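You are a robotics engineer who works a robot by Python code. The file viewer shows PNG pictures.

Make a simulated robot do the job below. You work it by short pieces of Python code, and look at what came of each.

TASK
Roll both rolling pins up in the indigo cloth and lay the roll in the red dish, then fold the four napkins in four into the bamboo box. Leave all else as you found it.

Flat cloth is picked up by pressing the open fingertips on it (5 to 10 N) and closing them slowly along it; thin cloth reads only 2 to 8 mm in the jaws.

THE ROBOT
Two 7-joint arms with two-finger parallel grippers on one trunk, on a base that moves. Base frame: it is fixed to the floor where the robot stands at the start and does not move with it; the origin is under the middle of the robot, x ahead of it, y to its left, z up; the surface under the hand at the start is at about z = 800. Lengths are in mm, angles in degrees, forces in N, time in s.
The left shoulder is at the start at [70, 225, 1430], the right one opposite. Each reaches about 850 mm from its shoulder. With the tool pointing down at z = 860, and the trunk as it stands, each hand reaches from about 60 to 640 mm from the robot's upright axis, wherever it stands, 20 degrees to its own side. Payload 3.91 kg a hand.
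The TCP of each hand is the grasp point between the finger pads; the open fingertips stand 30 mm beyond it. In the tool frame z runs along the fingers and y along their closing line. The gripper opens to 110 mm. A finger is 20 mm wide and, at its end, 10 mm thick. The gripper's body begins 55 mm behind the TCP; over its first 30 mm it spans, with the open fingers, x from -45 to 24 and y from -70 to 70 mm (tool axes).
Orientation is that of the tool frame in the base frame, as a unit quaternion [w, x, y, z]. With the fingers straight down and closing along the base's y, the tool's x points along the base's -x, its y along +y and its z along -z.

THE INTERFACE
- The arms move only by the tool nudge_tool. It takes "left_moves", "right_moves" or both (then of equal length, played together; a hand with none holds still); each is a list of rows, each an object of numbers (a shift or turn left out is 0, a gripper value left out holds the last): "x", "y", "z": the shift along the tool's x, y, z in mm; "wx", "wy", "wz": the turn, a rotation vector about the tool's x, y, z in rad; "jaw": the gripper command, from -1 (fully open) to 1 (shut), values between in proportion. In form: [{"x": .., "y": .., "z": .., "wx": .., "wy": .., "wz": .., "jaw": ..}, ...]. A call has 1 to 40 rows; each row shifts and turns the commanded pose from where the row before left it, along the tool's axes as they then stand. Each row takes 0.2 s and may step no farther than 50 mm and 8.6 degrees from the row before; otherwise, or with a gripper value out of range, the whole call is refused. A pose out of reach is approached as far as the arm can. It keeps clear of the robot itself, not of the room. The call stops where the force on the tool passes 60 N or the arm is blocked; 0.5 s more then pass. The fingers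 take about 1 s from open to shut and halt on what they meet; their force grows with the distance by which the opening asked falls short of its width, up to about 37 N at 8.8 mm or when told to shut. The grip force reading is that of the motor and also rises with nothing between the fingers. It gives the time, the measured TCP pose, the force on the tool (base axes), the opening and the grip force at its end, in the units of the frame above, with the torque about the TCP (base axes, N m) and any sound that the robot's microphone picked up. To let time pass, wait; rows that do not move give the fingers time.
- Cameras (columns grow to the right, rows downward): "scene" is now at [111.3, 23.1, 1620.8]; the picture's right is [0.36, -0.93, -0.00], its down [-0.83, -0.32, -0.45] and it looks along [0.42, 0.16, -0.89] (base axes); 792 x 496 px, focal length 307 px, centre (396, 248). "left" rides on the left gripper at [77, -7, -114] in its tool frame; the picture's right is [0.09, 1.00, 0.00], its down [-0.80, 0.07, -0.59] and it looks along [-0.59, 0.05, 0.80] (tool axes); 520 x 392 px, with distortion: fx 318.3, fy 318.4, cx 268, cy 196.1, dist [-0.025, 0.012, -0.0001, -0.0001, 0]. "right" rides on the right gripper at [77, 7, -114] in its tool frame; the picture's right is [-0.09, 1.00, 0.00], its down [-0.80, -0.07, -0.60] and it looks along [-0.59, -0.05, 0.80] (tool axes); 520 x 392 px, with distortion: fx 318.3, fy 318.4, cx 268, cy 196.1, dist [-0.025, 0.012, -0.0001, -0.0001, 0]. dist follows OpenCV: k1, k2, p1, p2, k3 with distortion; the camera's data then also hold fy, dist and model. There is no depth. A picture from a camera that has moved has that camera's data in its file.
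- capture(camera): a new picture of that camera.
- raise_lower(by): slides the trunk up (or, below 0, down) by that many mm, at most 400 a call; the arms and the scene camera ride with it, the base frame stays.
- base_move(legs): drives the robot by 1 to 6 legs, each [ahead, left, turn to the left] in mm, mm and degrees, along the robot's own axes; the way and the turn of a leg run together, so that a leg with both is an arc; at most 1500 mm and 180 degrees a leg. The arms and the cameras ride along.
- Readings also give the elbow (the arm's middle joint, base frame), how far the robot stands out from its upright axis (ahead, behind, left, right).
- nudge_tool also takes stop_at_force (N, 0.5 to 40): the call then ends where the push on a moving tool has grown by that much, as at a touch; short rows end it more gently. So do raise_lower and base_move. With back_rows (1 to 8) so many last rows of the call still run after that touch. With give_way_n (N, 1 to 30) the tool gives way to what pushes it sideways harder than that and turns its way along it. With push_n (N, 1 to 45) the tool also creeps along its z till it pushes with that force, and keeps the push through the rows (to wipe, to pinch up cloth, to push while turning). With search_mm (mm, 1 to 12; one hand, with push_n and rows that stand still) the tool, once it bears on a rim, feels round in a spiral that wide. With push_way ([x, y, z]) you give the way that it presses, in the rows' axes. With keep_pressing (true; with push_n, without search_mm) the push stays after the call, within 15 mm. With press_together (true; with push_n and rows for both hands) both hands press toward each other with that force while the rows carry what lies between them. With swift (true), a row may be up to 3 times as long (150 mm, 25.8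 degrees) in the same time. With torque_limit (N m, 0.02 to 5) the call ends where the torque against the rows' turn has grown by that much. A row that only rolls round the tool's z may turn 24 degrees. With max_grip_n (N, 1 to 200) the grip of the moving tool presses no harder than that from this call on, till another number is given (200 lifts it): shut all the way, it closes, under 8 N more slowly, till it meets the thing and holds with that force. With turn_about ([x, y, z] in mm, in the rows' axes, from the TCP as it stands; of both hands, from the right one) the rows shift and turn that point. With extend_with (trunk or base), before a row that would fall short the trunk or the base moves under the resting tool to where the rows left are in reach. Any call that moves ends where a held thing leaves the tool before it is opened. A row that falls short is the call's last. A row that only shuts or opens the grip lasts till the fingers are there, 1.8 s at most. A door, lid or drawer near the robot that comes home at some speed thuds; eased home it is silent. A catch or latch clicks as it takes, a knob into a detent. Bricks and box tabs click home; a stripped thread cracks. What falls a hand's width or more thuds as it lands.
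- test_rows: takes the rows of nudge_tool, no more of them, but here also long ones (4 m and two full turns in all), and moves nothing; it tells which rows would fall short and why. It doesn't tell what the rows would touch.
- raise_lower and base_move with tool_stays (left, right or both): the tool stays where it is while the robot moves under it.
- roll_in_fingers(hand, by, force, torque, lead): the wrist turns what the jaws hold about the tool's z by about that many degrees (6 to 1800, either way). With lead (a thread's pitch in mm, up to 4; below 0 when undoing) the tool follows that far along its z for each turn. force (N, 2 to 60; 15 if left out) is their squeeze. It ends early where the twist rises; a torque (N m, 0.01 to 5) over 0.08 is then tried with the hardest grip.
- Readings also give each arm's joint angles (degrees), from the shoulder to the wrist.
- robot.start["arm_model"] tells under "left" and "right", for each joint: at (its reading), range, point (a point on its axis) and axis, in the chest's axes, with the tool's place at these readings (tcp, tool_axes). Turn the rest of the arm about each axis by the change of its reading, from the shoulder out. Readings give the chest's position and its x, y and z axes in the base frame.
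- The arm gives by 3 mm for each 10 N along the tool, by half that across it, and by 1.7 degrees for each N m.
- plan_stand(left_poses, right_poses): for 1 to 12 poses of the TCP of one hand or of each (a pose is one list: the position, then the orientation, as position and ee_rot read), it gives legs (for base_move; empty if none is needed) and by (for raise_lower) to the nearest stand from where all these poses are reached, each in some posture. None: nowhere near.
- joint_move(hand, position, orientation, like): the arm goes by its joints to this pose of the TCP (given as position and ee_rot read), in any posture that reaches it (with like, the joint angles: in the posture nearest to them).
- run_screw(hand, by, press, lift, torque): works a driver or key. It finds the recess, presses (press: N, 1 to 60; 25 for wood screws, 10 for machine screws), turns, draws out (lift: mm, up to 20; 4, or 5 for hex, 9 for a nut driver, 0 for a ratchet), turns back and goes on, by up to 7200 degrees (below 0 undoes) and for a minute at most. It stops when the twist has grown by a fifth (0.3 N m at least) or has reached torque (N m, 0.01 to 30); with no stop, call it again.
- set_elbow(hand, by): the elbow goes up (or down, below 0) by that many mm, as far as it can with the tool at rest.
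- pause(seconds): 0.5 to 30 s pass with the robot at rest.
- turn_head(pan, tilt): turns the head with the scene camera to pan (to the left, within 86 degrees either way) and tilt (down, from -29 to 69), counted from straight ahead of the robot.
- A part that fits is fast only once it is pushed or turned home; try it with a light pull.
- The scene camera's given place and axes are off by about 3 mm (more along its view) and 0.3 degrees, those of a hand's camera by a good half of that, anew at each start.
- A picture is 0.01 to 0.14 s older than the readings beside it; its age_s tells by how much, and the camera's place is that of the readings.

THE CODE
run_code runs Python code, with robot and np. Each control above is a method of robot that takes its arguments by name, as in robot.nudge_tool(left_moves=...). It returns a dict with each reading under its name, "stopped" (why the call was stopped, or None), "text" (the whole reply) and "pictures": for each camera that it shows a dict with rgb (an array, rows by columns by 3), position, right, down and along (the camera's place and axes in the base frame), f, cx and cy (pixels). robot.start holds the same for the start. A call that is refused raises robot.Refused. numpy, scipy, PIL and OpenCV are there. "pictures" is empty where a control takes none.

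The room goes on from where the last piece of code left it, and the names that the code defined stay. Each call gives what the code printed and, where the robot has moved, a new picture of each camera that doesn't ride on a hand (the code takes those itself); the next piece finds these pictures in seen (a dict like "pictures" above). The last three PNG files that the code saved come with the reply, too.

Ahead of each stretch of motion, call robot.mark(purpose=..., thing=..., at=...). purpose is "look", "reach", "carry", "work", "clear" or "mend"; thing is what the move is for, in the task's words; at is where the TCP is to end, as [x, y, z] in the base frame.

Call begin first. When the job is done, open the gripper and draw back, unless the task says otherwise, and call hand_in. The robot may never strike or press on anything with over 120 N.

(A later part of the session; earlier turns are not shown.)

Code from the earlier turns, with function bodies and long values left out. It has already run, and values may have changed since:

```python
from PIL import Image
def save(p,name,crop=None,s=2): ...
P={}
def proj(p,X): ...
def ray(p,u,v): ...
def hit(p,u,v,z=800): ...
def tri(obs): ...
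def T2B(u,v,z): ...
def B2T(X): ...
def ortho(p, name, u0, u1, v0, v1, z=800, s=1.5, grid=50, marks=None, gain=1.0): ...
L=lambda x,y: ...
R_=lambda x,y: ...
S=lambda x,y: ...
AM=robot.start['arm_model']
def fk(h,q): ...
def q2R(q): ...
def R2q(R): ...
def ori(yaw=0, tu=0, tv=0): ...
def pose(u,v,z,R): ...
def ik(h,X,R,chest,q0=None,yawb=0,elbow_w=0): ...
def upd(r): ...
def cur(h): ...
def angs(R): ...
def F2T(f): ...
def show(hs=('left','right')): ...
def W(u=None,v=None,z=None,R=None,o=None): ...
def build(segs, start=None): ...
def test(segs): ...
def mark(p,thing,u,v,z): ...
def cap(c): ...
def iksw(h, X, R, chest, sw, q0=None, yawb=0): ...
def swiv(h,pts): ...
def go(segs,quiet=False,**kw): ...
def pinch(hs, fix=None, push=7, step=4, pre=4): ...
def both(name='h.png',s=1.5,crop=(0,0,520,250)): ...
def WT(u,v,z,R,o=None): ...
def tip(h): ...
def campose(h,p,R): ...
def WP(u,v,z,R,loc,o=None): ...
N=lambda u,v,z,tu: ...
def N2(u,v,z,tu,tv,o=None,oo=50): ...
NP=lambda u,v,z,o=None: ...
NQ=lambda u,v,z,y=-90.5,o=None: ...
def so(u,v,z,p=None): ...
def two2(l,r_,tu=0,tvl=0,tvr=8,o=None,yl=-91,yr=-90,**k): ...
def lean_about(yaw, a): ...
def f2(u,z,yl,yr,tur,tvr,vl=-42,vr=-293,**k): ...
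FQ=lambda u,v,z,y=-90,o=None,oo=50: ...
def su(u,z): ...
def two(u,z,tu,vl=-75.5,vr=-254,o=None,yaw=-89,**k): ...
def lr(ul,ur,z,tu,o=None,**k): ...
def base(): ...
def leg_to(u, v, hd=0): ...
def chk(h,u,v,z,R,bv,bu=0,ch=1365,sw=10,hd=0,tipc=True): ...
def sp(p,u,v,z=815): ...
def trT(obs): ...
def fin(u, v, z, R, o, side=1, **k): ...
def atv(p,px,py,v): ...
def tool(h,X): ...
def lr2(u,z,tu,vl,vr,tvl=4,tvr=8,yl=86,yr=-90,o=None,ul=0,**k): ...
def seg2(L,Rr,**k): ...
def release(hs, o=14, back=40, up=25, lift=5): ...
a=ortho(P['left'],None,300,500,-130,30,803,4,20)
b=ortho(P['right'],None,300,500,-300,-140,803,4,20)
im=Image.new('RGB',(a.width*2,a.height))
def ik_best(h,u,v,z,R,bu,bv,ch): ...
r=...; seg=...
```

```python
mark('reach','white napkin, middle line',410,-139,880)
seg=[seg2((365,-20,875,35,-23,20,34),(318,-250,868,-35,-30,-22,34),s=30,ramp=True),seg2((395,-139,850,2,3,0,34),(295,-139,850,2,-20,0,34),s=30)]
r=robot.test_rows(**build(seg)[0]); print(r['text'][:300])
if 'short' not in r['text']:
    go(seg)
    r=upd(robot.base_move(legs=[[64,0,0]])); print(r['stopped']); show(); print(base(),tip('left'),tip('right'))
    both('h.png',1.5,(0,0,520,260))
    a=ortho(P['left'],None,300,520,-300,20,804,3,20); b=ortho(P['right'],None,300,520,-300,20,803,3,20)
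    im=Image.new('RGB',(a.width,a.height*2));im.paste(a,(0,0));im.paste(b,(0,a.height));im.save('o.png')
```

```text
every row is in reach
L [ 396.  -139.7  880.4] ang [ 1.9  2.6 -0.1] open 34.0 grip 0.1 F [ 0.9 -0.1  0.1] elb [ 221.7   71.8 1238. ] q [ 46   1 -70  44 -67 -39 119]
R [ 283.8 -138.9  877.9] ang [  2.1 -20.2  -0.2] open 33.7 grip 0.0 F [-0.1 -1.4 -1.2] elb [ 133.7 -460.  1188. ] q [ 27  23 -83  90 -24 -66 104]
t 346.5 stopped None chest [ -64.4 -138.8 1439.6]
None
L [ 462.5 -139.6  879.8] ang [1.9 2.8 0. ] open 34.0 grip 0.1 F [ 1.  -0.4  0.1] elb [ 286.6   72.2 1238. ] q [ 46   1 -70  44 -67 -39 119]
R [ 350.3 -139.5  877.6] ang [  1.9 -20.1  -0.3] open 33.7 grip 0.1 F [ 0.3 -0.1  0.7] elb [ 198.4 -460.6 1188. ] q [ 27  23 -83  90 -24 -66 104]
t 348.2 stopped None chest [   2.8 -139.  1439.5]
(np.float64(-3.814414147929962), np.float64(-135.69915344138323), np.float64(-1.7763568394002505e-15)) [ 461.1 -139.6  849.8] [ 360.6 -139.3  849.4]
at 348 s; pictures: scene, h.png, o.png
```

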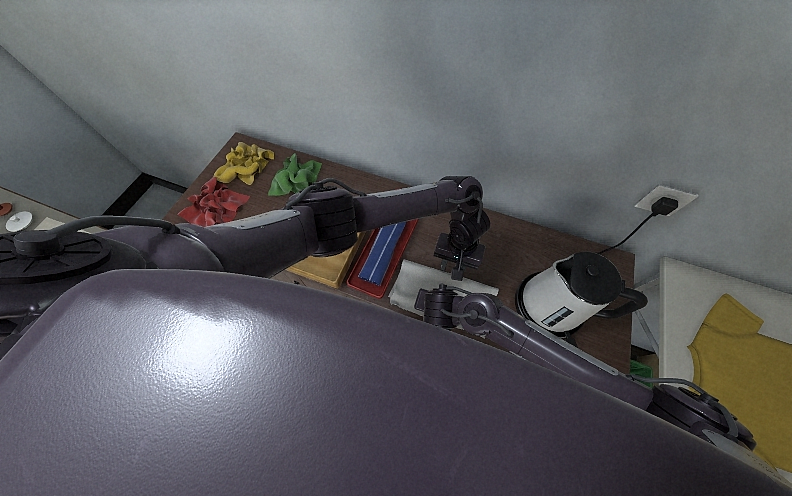

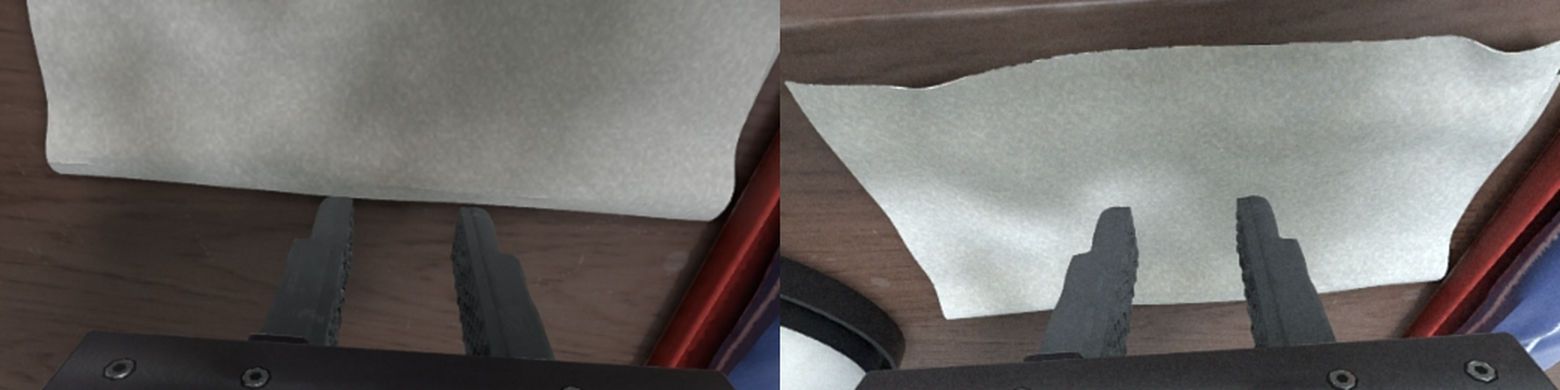

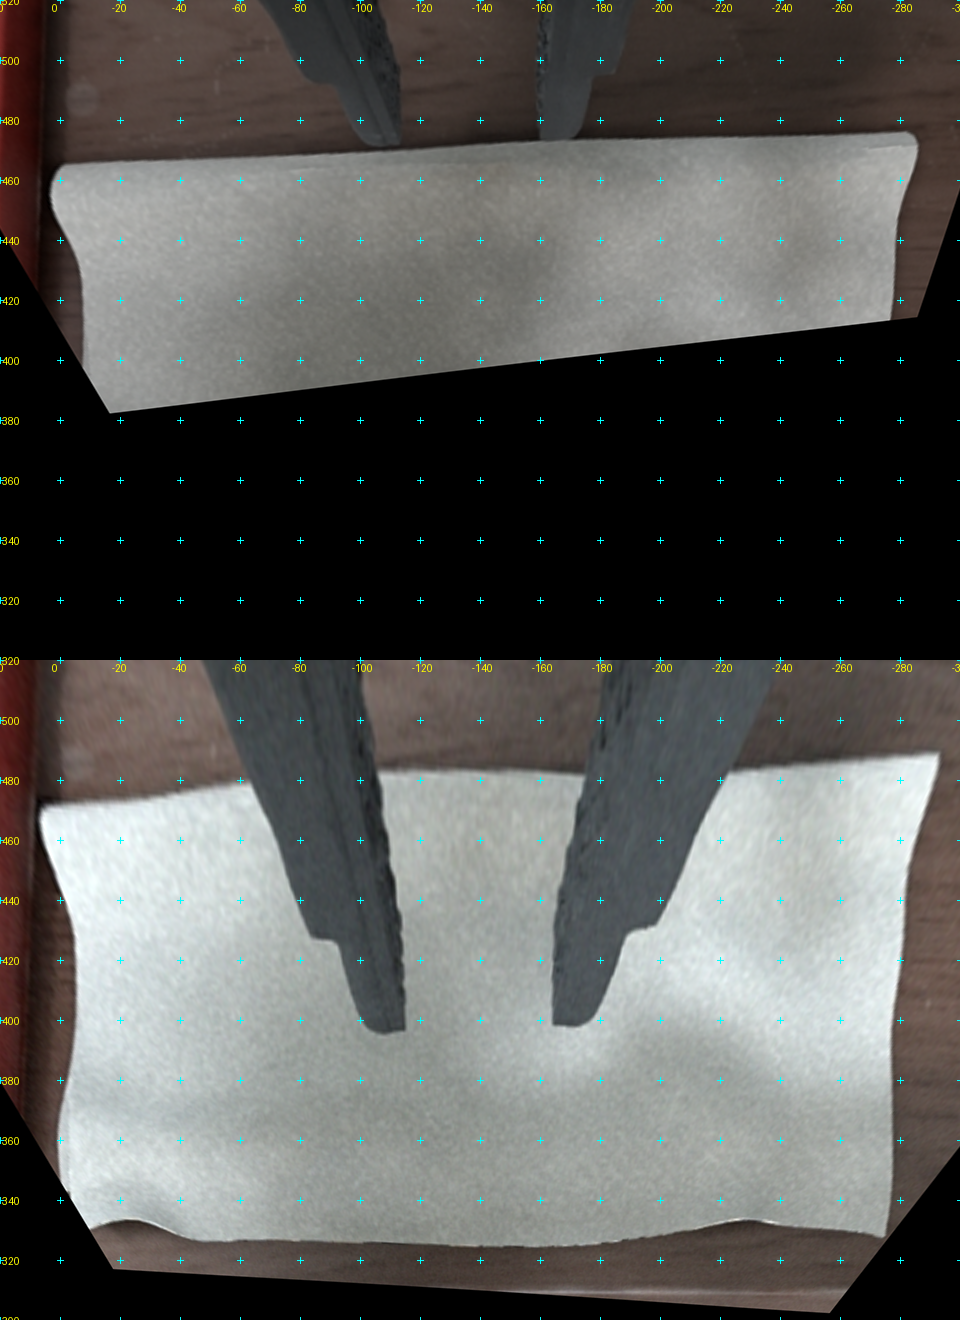

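```python
mark('reach','white napkin, middle line',410,-145,832)
seg=[seg2((457,-145,825,0,3.5,0,34),(365,-145,828,0,-22,0,34),s=13),seg2((457,-145,806,0,3.5,0,34),(365,-145,809,0,-22,0,34),s=10)]
r=robot.test_rows(**build(seg)[0]); print(r['text'][:300])
if 'short' not in r['text']:
    go(seg)
    pinch(['left','right'],push=8); print(tip('left'),tip('right'))
    both('h.png',1.5,(0,0,520,260))
```

```text
every row is in reach
L [ 457.3 -144.2  837.2] ang [ 0.1  3.3 -0. ] open 34.0 grip 0.1 F [3.1 0.2 0.5] elb [ 279.9   37.8 1236. ] q [ 46  -6 -73  29 -58 -35 108]
R [ 353.5 -144.9  837.1] ang [  0.2 -21.9   0.1] open 33.7 grip 0.1 F [-0.5 -0.4 -1.6] elb [ 207.5 -448.9 1188. ] q [ 29  21 -90  82 -14 -61 103]
t 350.2 stopped None chest [   0.7 -138.9 1439.5]
[]
L [ 457.3 -145.5  831.6] ang [0.1 3.5 0.2] open 0.0 grip 28.7 F [ 1.6 -0.2  5. ] elb [ 279.3   27.8 1238. ] q [ 46  -8 -72  25 -56 -34 105]
R [ 356.7 -143.7  833.3] ang [ -0.2 -22.   -0.3] open 0.0 grip 28.0 F [-2.3 -1.8 11.1] elb [ 206.8 -446.8 1187. ] q [ 29  20 -90  81 -14 -60 102]
t 354.8 stopped None chest [  -1.  -139.1 1439.6]
[ 455.5 -145.6  801.7] [ 368.  -143.6  805.5]
at 355 s; pictures: scene, h.png
```

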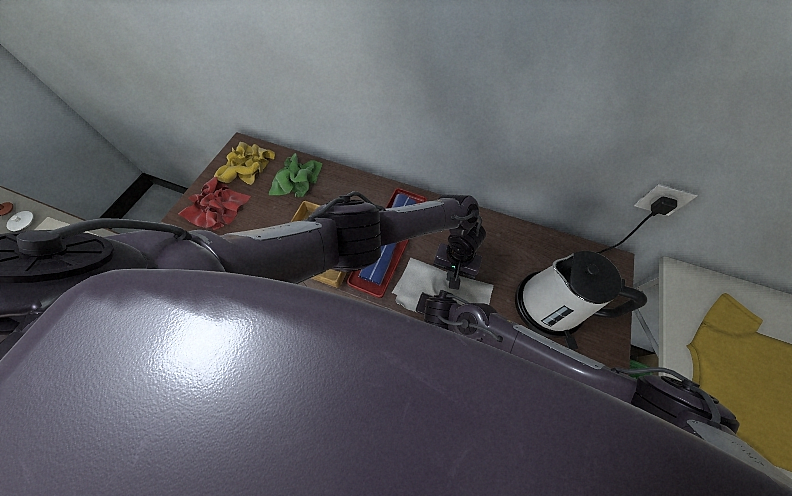

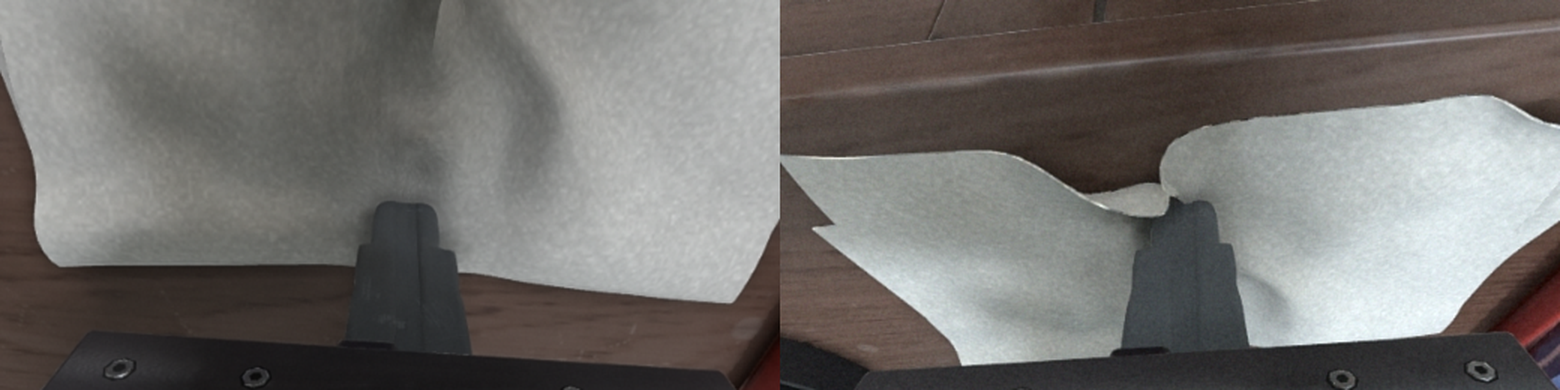

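```python
mark('mend','white napkin, middle line',410,-142,860)
seg=[seg2((456,-145,822,0,3.5,0,0),(366,-144,826,0,-22,0,0),n=1),seg2((456,-143,845,0,3.5,0,60),(364,-143,848,0,-22,0,60),n=3)]
go(seg)
both('h.png',1.5,(0,0,520,260))
a=ortho(P['left'],None,380,520,-300,20,804,3,20); b=ortho(P['right'],None,300,520,-300,20,803,3,20)
im=Image.new('RGB',(a.width,a.height+b.height));im.paste(a,(0,0));im.paste(b,(0,a.height));im.save('o.png')
```

```text
L [ 457.2 -141.4  872.8] ang [-0.1  3.6 -0.2] open 60.4 grip 0.0 F [ 0.9 -0.6 -0.9] elb [ 285.3   64.3 1237. ] q [ 46  -1 -70  41 -66 -39 115]
R [ 351.6 -143.9  870.8] ang [  0.3 -21.9   0.1] open 60.1 grip 0.0 F [ 0.   0.1 -2. ] elb [ 199.1 -462.7 1189. ] q [ 28  23 -86  90 -18 -66 102]
t 356.8 stopped None chest [   0.7 -138.9 1439.5]
at 357 s; pictures: scene, h.png, o.png
```

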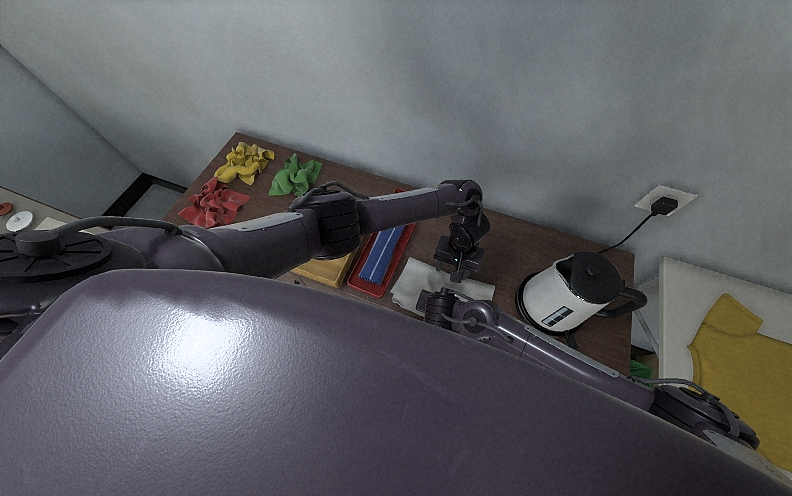

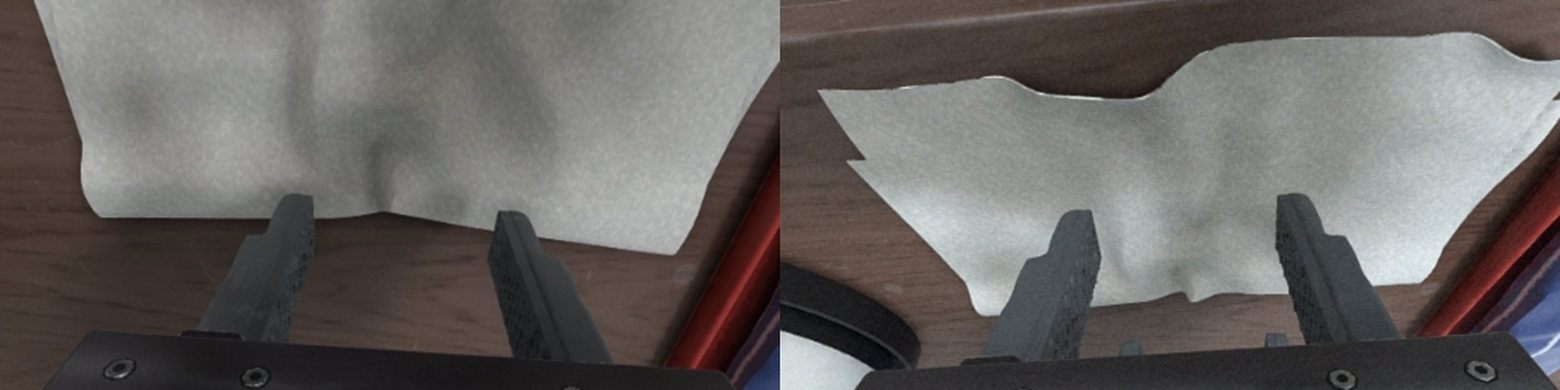

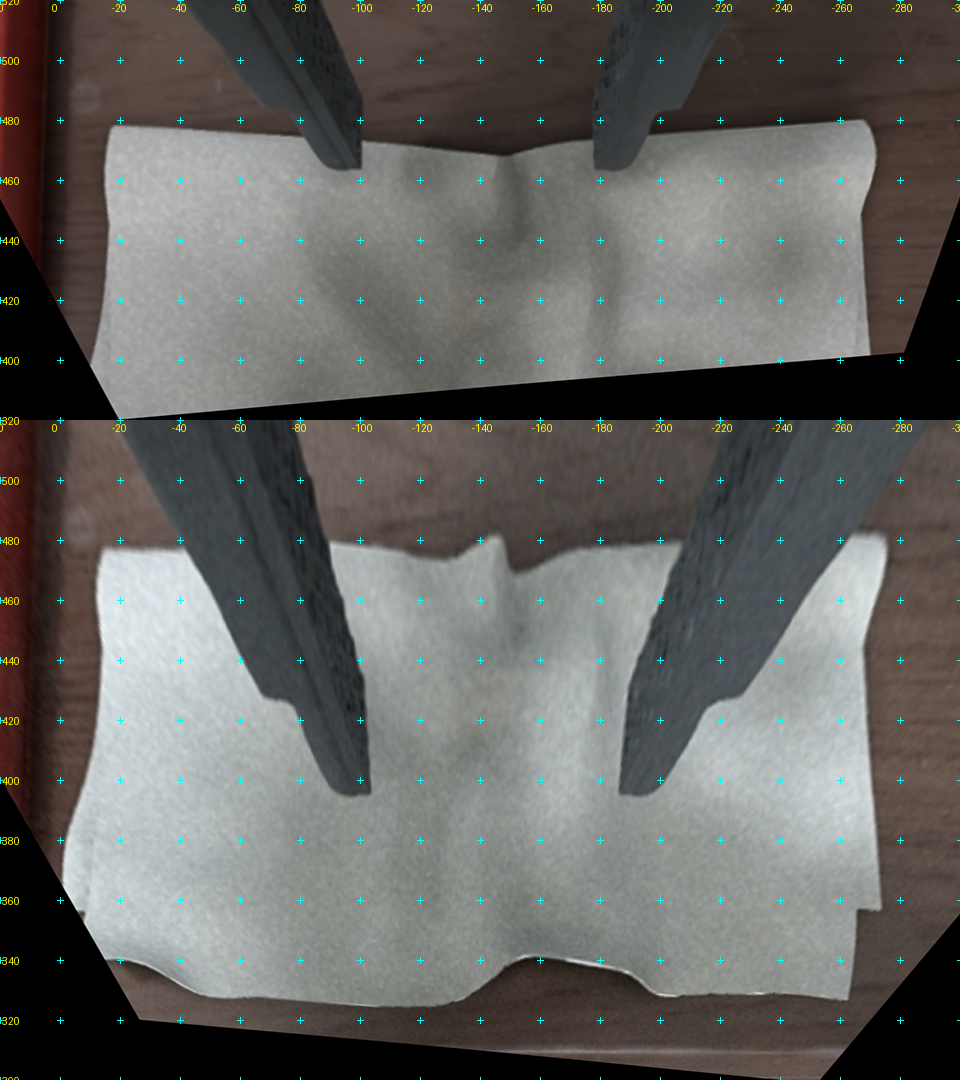

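```python
ok=None
for tr_ in(-16,-20,-24,-28):
    seg=[seg2((456,-144,825,0,4,0,60),(374,-143,828,0,tr_,0,60),s=13),seg2((456,-144,802,0,4,0,60),(376,-143,805,0,tr_,0,60),s=10)]
    r=robot.test_rows(**build(seg)[0]); print(tr_,r['text'][:200])
```

```text
-16 every row is in reach
-20 every row is in reach
-24 every row is in reach
-28 every row is in reach
at 357 s; pictures: scene
```

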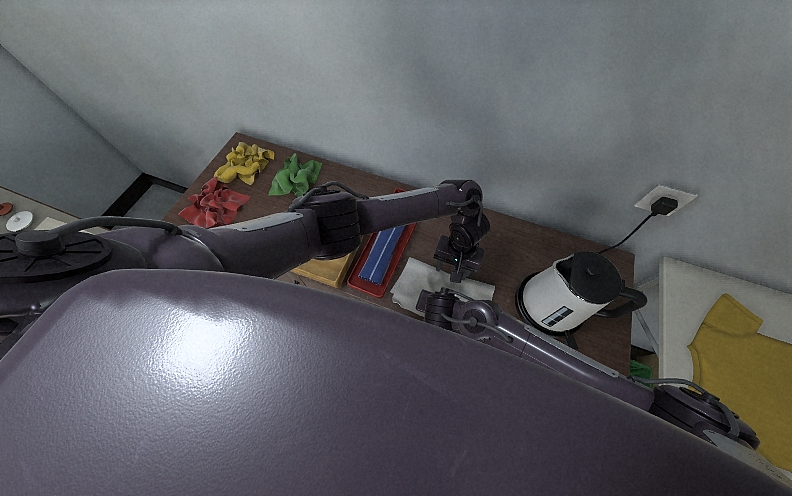

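```python
mark('reach','white napkin, middle line',410,-143,832)
seg=[seg2((456,-144,825,0,4,0,60),(372,-142,828,0,-24,0,60),s=13),seg2((456,-144,805,0,4,0,60),(373,-142,809,0,-24,0,60),s=10)]
go(seg,quiet=True)
pinch(['left','right'],push=9,step=3); print(tip('left'),tip('right'))
both('h.png',1.5,(0,0,520,260))
a=ortho(P['left'],None,380,520,-300,20,804,3,20); b=ortho(P['right'],None,300,520,-300,20,803,3,20)
im=Image.new('RGB',(a.width,a.height+b.height));im.paste(a,(0,0));im.paste(b,(0,a.height));im.save('o.png')
```

```text
[]
L [ 458.5 -144.3  831.7] ang [0.  3.7 0.2] open 4.0 grip 6.9 F [1.7 0.1 8.7] elb [ 279.    25.8 1238. ] q [ 46  -8 -71  24 -56 -35 104]
R [ 364.6 -140.3  833. ] ang [ -0.2 -24.6   0.1] open 3.0 grip 9.2 F [ 0.2 -0.1  9.5] elb [ 208.6 -442.  1187. ] q [ 30  19 -92  80  -9 -60 100]
t 384.1 stopped None chest [  -1.4 -138.7 1439.7]
[ 456.6 -144.4  801.8] [ 377.  -140.4  805.7]
at 384 s; pictures: scene, h.png, o.png
```

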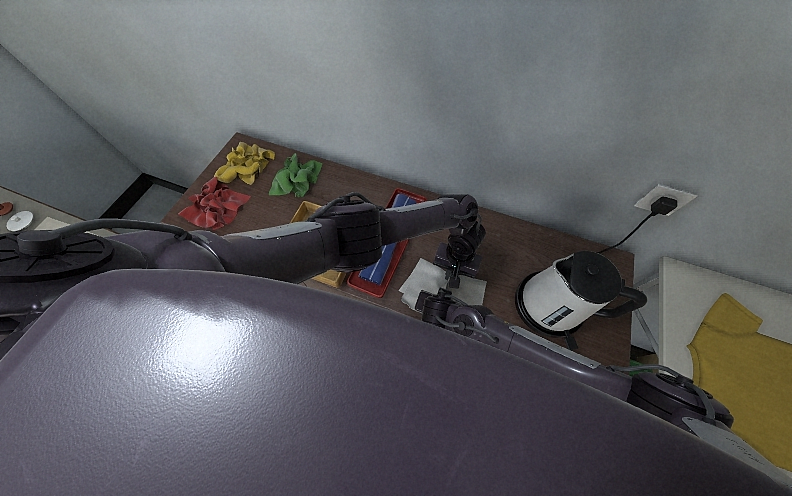

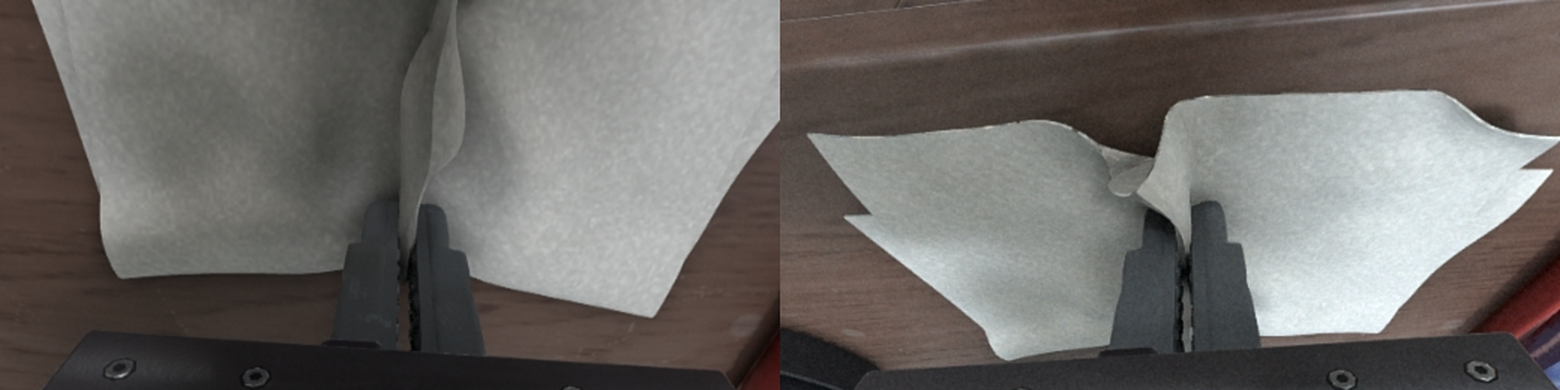

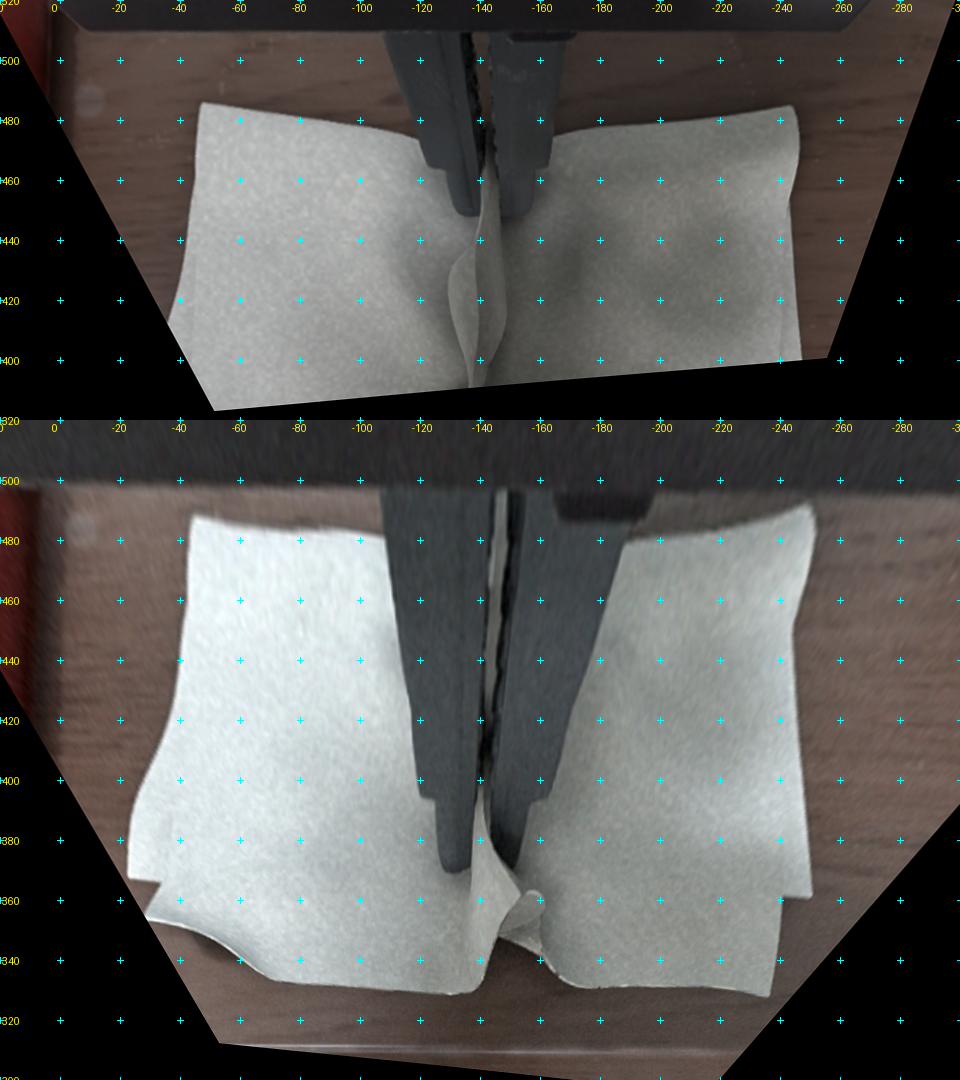

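```python
mark('work','white napkin, second fold',425,-160,985)
seg=[seg2((458,-145,835,0,2,0),(378,-141.5,839,0,-26,0),s=12),seg2((468,-155,900,0,-3,0),(388,-153,902,0,-31,0),s=22),seg2((478,-168,958,0,-10,0),(398,-167,960,0,-38,0),s=22)]
r=robot.test_rows(**build(seg)[0]); print(r['text'][:300])
ik_best('right',398,285,820,ori(0,-34,8),-4,202,1439);ik_best('right',398,305,845,ori(0,-34,8),-4,202,1439);ik_best('left',478,285,820,ori(0,-6,8),-4,202,1439)
if 'short' not in r['text']:
    go(seg); print(tip('left'),tip('right'))
    both('h.png',1.5,(0,0,520,260))
    p=cap('scene'); save(p,'s.png',(380,200,540,350),6)
```

```text
every row is in reach
r (398, 83, 820) ['sw-10:[  6 -15 -64  49  53 -43  20]', 'sw0:[  9 -12 -71  50  50 -49  28]', 'sw10:[ 13  -9 -78  52  47 -55  37]', 'sw20:[ 17  -7 -84  54  41 -60  47]', 'sw30:[ 21  -4 -90  56  32 -65  60]', 'sw45:[ 28  -2 -97  59  13 -69  84]']
r (398, 103, 845) ['sw-10:[  6 -17 -66  51  57 -46  17]', 'sw0:[ 10 -14 -73  52  54 -53  25]', 'sw10:[ 14 -11 -79  53  50 -59  34]', 'sw20:[ 18  -9 -85  56  44 -64  44]', 'sw30:[ 22  -6 -91  58  34 -69  58]', 'sw45:[ 30  -4 -96  62  10 -73  85]']
l (478, 83, 820) ['sw-10:[  7  -8  -8  67   0 -68   8]', 'sw0:[  8  -3 -12  67 -15 -67  26]', 'sw10:[ 11   2 -17  65 -27 -64  43]', 'sw20:[ 15   7 -23  63 -37 -61  56]', 'sw30:[ 19  11 -31  62 -43 -56  68]', 'sw45:[ 25  15 -44  60 -48 -48  83]']
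L [ 472.7 -168.2  984.4] ang [ 0.  -9.8 -0.2] open 3.6 grip 6.0 F [ 1.  -0.3 -0.7] elb [ 293.7   96.3 1245. ] q [ 48   5 -66  68 -79 -53 136]
R [ 381.1 -169.   979.4] ang [  0.3 -37.3  -0.2] open 3.0 grip 9.4 F [-0.4  0.1 -1. ] elb [ 246. -510. 1249.] q [  44   33 -101  110   -1  -76  101]
t 386.6 stopped None chest [   1.  -139.2 1439.4]
[ 477.8 -168.   954.8] [ 399.3 -168.9  955.5]
at 388 s; pictures: scene, h.png, s.png
```

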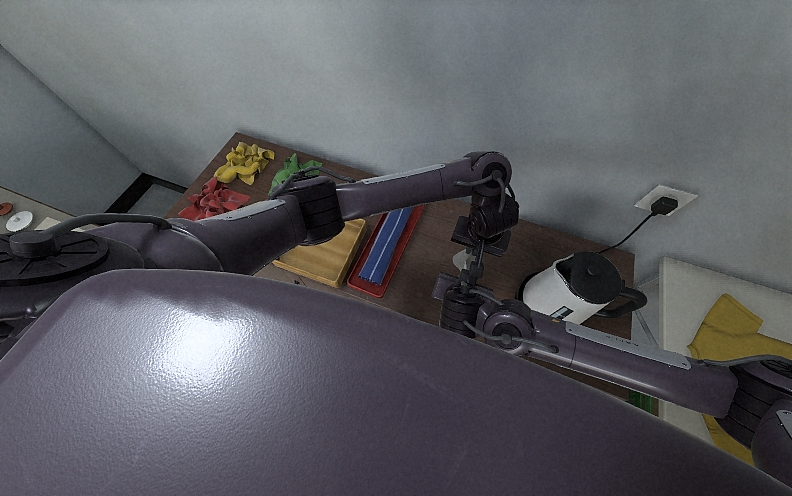

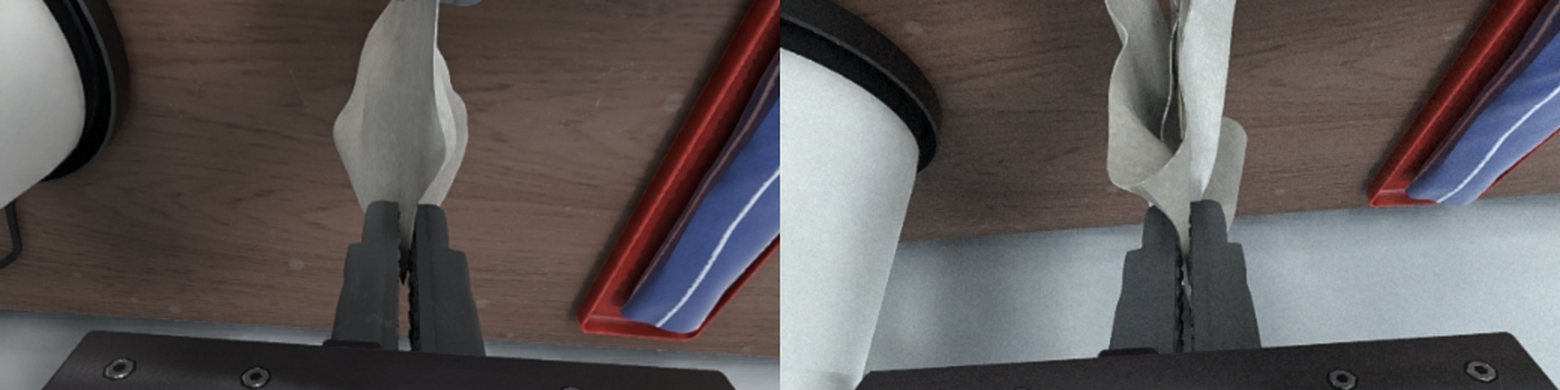

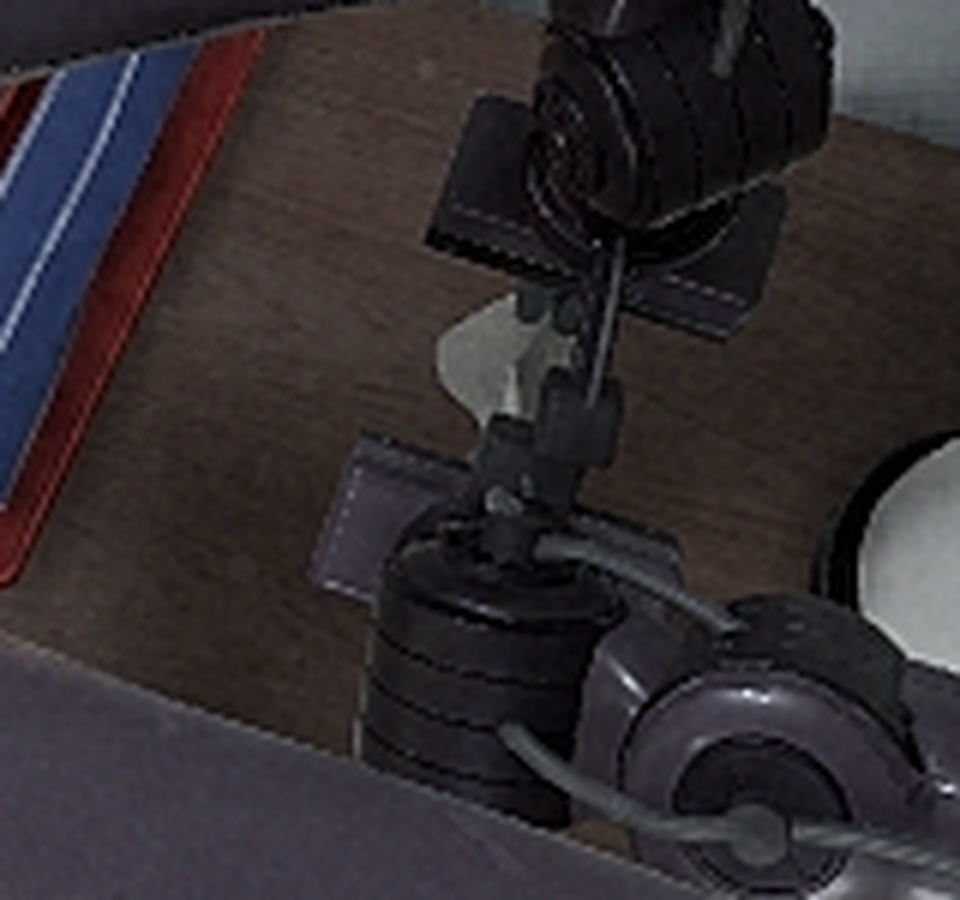

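```python
mark('carry','white napkin',438,280,848)
r=upd(robot.base_move(legs=[leg_to(-4,203,0)])); print(r['stopped']); show(); print(base(),tip('left'),tip('right'))
both('h.png',1.5,(0,0,520,260))
p=cap('scene'); ortho(p,'o.png',290,600,50,420,843,2.5,50,gain=1.3)
```

```text
None
L [471.4 169.  984.6] ang [ 0.  -9.8 -0.2] open 3.6 grip 6.6 F [ 0.1  0.5 -0.8] elb [ 292.7  433.  1245. ] q [ 48   5 -66  68 -79 -53 136]
R [379.7 167.9 979.1] ang [  0.4 -37.7  -0.2] open 3.0 grip 8.8 F [-0.2  0.5 -1.2] elb [ 248.1 -172.8 1251. ] q [  45   33 -103  110   -1  -77  101]
t 391.0 stopped None chest [  -0.2  198.4 1439.4]
(np.float64(-6.018152494735671), np.float64(197.53539389322134), np.float64(0.3999999999999986)) [476.5 169.1 955. ] [398.1 168.  955.4]
at 391 s; pictures: scene, h.png, o.png
```

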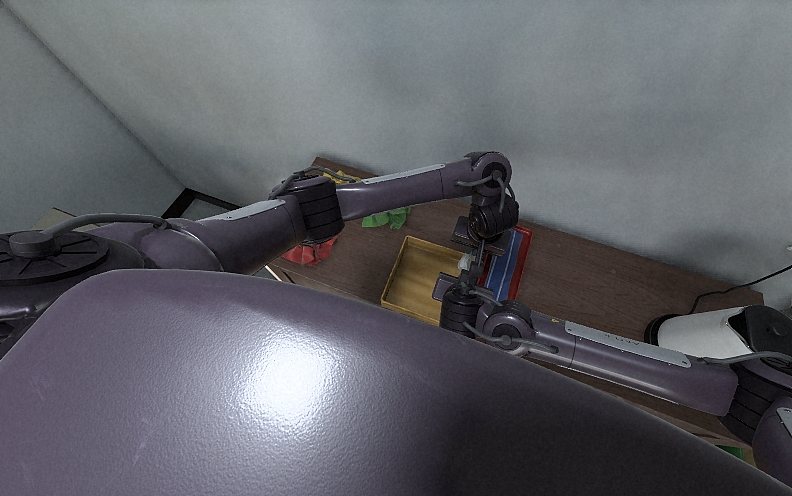

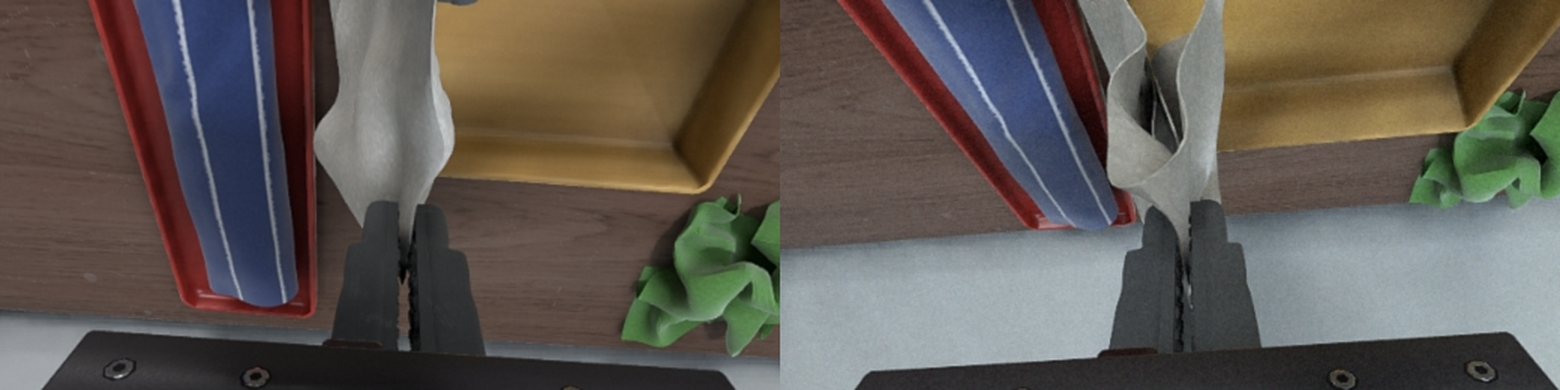

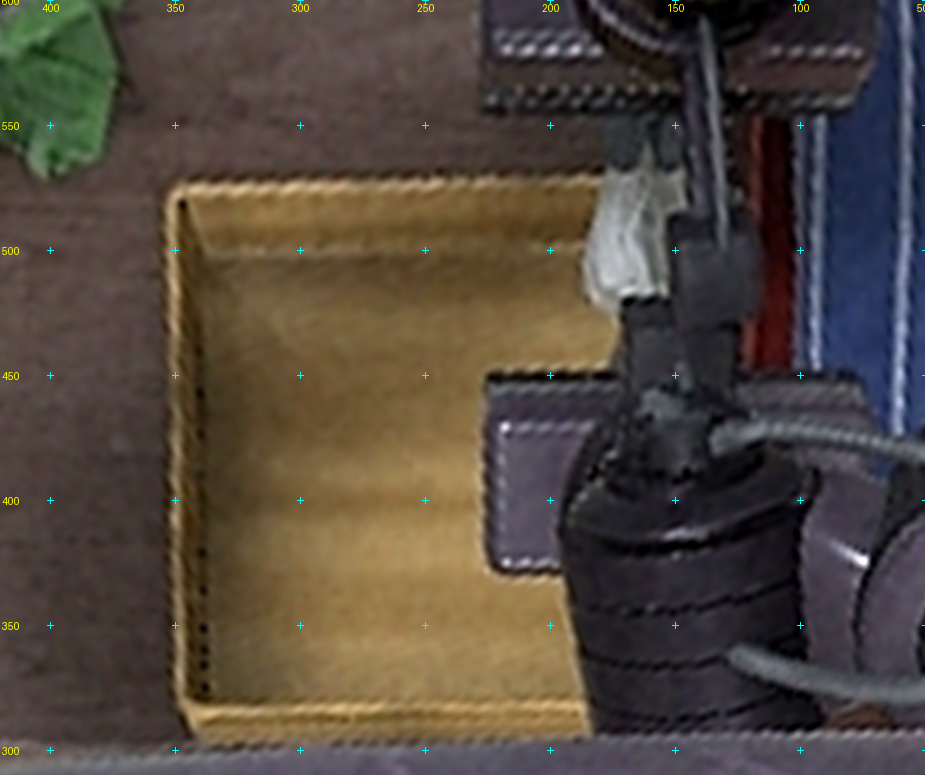

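```python
def pair(v,z,tl,tr_,tv=0,o=None,uf=478,un=398,**k):
    return dict(left=WT(uf,v,z,ori(0,tl,tv),o),right=WT(un,v,z+1,ori(0,tr_,tv),o),**k)
seg=[pair(173,928,-6,-33,s=15),pair(190,906,-4,-31,s=14),pair(220,886,-2,-29,2,s=15),pair(251,860,0,-27,6,s=15),pair(273,836,0,-27,9,s=12),pair(282,822,0,-27,10,s=9)]
end=[pair(282,822,0,-27,10,18,n=3),pair(298,836,0,-27,10,18,n=2),pair(308,862,0,-27,8,18,n=2),pair(308,890,-2,-29,4,18,n=1)]
r=robot.test_rows(**build(seg+end)[0]); print(r['text'][:500])
if 'short' not in r['text']:
    go(seg); print(tip('left'),tip('right'))
    both('h.png',1.5,(0,0,520,260))
    p=cap('scene'); ortho(p,'o.png',290,600,50,420,808,2.5,50,gain=1.3)
```

```text
every row is in reach
L [478.5 285.5 851. ] ang [-0.1  0.   9.9] open 3.6 grip 6.2 F [ 0.7 -0.6  0.8] elb [ 260.   493.2 1223. ] q [ 41  17 -66  52 -57 -28 103]
R [384.8 286.1 849.6] ang [ -0.  -27.6  10.9] open 3.0 grip 9.3 F [0.4 0.7 0.2] elb [ 213.9    6.2 1180. ] q [ 30  -2 -90  60  -7 -72  94]
t 395.2 stopped None chest [  -0.3  199.4 1439.4]
[478.4 280.3 821.4] [398.5 281.1 823.4]
at 396 s; pictures: scene, h.png, o.png
```

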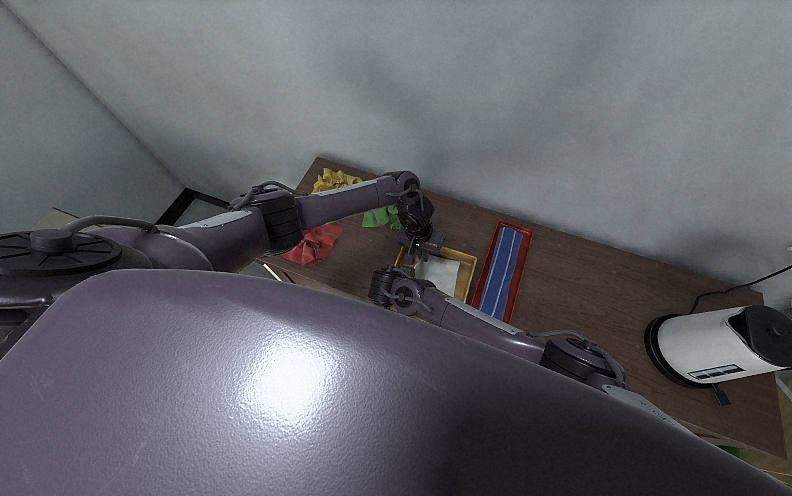

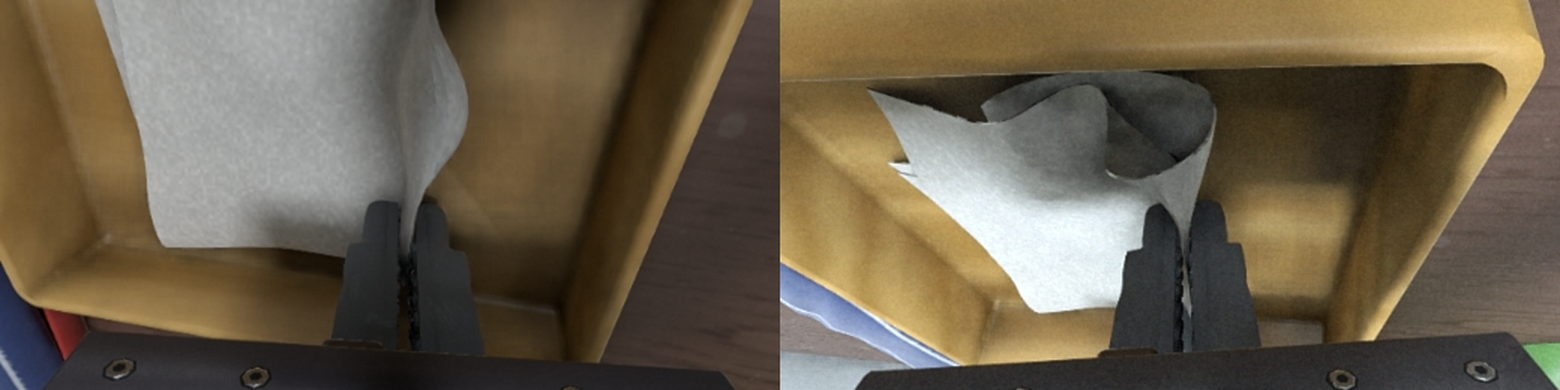

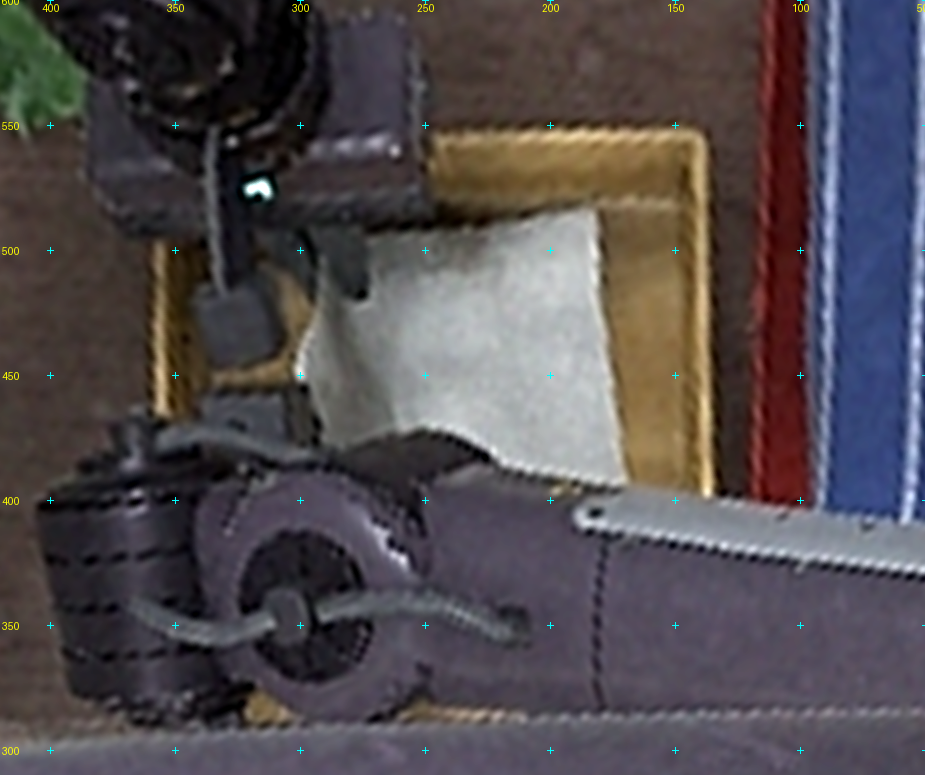

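```python
save(P['right'],'r.png',(40,20,330,220),5)
rr=P['right']
for nm,(x,y) in dict(top=(867,89),inner=(889,163),low=(982,108),far=(1035,311)).items(): print(nm,[np.round(B2T(hit(rr,x/1.5-520,y/1.5,z))) for z in(806,815)])
```

```text
top [array([356., 185., 806.]), array([348., 196., 815.])]
inner [array([390., 167., 806.]), array([379., 179., 815.])]
low [array([364., 220., 806.]), array([355., 228., 815.])]
far [array([528., 168., 806.]), array([506., 180., 815.])]
at 396 s; pictures: r.png
```

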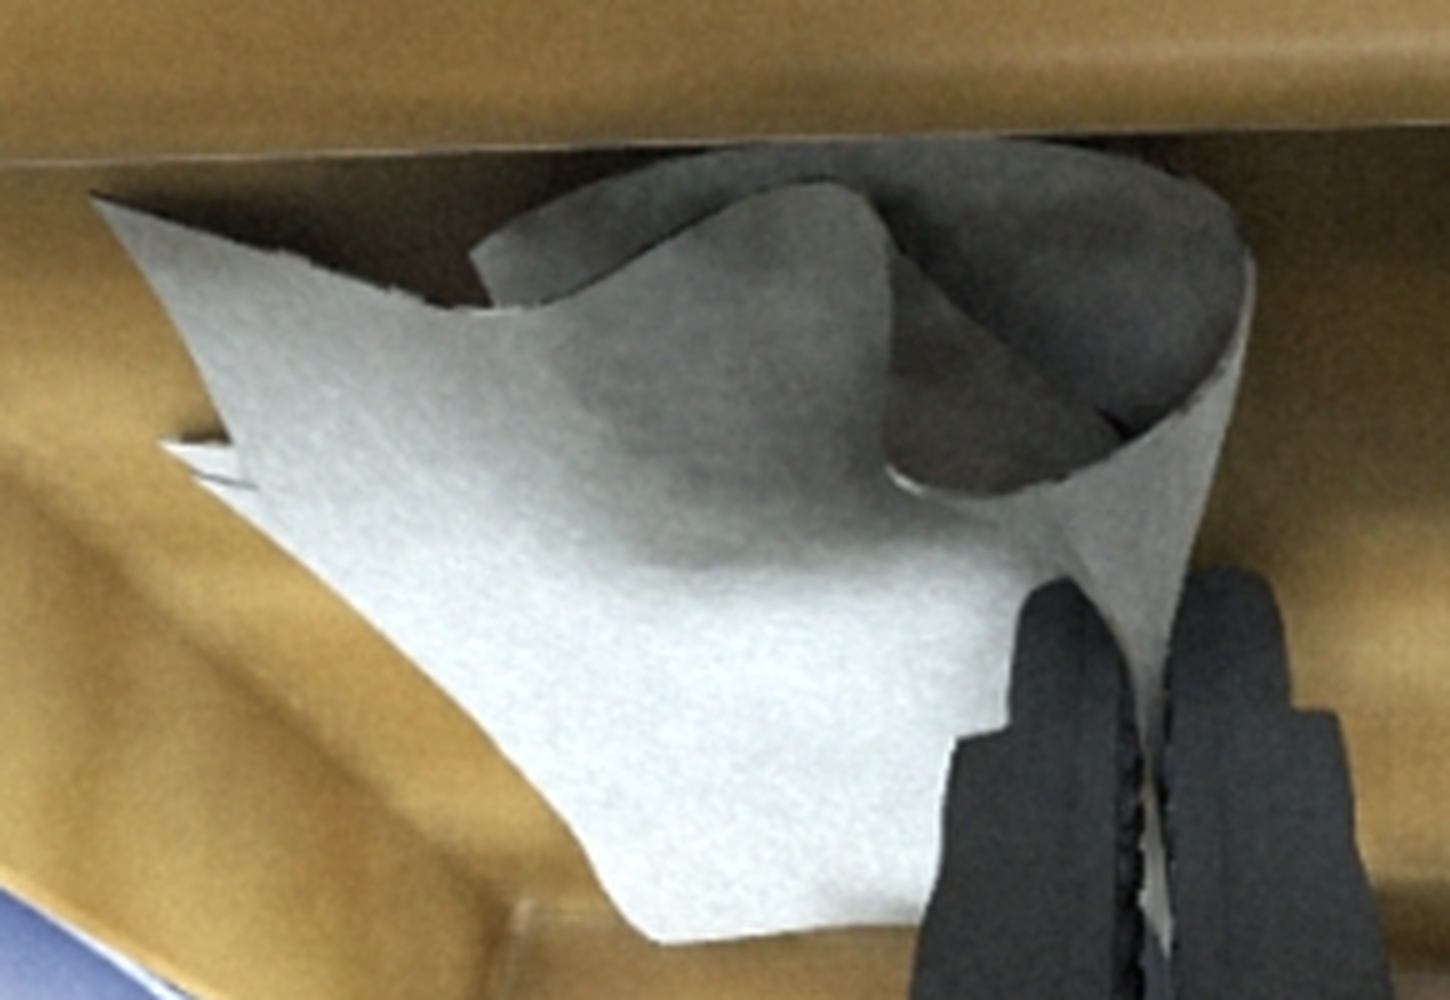

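```python
mark('mend','white napkin',426,284,850)
k=dict(uf=466,un=386)
seg=[pair(262,862,0,-27,6,s=25,uf=474,un=394),pair(205,925,-2,-29,2,s=30,uf=470,un=390),pair(160,962,-4,-31,0,s=30,**k),pair(122,962,-4,-31,0,s=20,**k),pair(124,936,-3,-30,0,s=14,**k),
     pair(160,915,-2,-29,0,s=15,**k),pair(200,900,0,-27,2,s=15,**k),pair(240,884,0,-27,5,s=15,**k),pair(262,862,0,-27,7,s=12,**k),pair(278,837,0,-27,9,s=11,**k),pair(285,823,0,-27,10,s=9,**k)]
r=robot.test_rows(**build(seg)[0]); print(r['text'][:500], len(build(seg)[0]['left_moves']))
if 'short' not in r['text']:
    go(seg); print(tip('left'),tip('right'))
    both('h.png',1.5,(0,0,520,260)); save(P['right'],'r.png',(40,20,330,220),5)
    p=cap('scene'); ortho(p,'o.png',290,600,50,420,808,2.5,50,gain=1.3)
```

```text
every row is in reach 28
L [465.7 291.  852.2] ang [-0.1 -0.1 10. ] open 3.6 grip 6.7 F [ 0.4 -2.1  0.8] elb [ 259.7  509.4 1229. ] q [ 42  20 -71  58 -56 -26 108]
R [372.7 289.8 850.2] ang [  0.1 -27.   10.5] open 3.0 grip 9.1 F [ 0.  -0.3  0.2] elb [ 211.9    6.5 1179. ] q [ 30  -2 -91  62  -8 -73  96]
t 401.6 stopped None chest [  -0.5  199.8 1439.6]
[465.7 285.8 822.7] [386.2 284.9 823.8]
at 402 s; pictures: scene, h.png, r.png, o.png
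```

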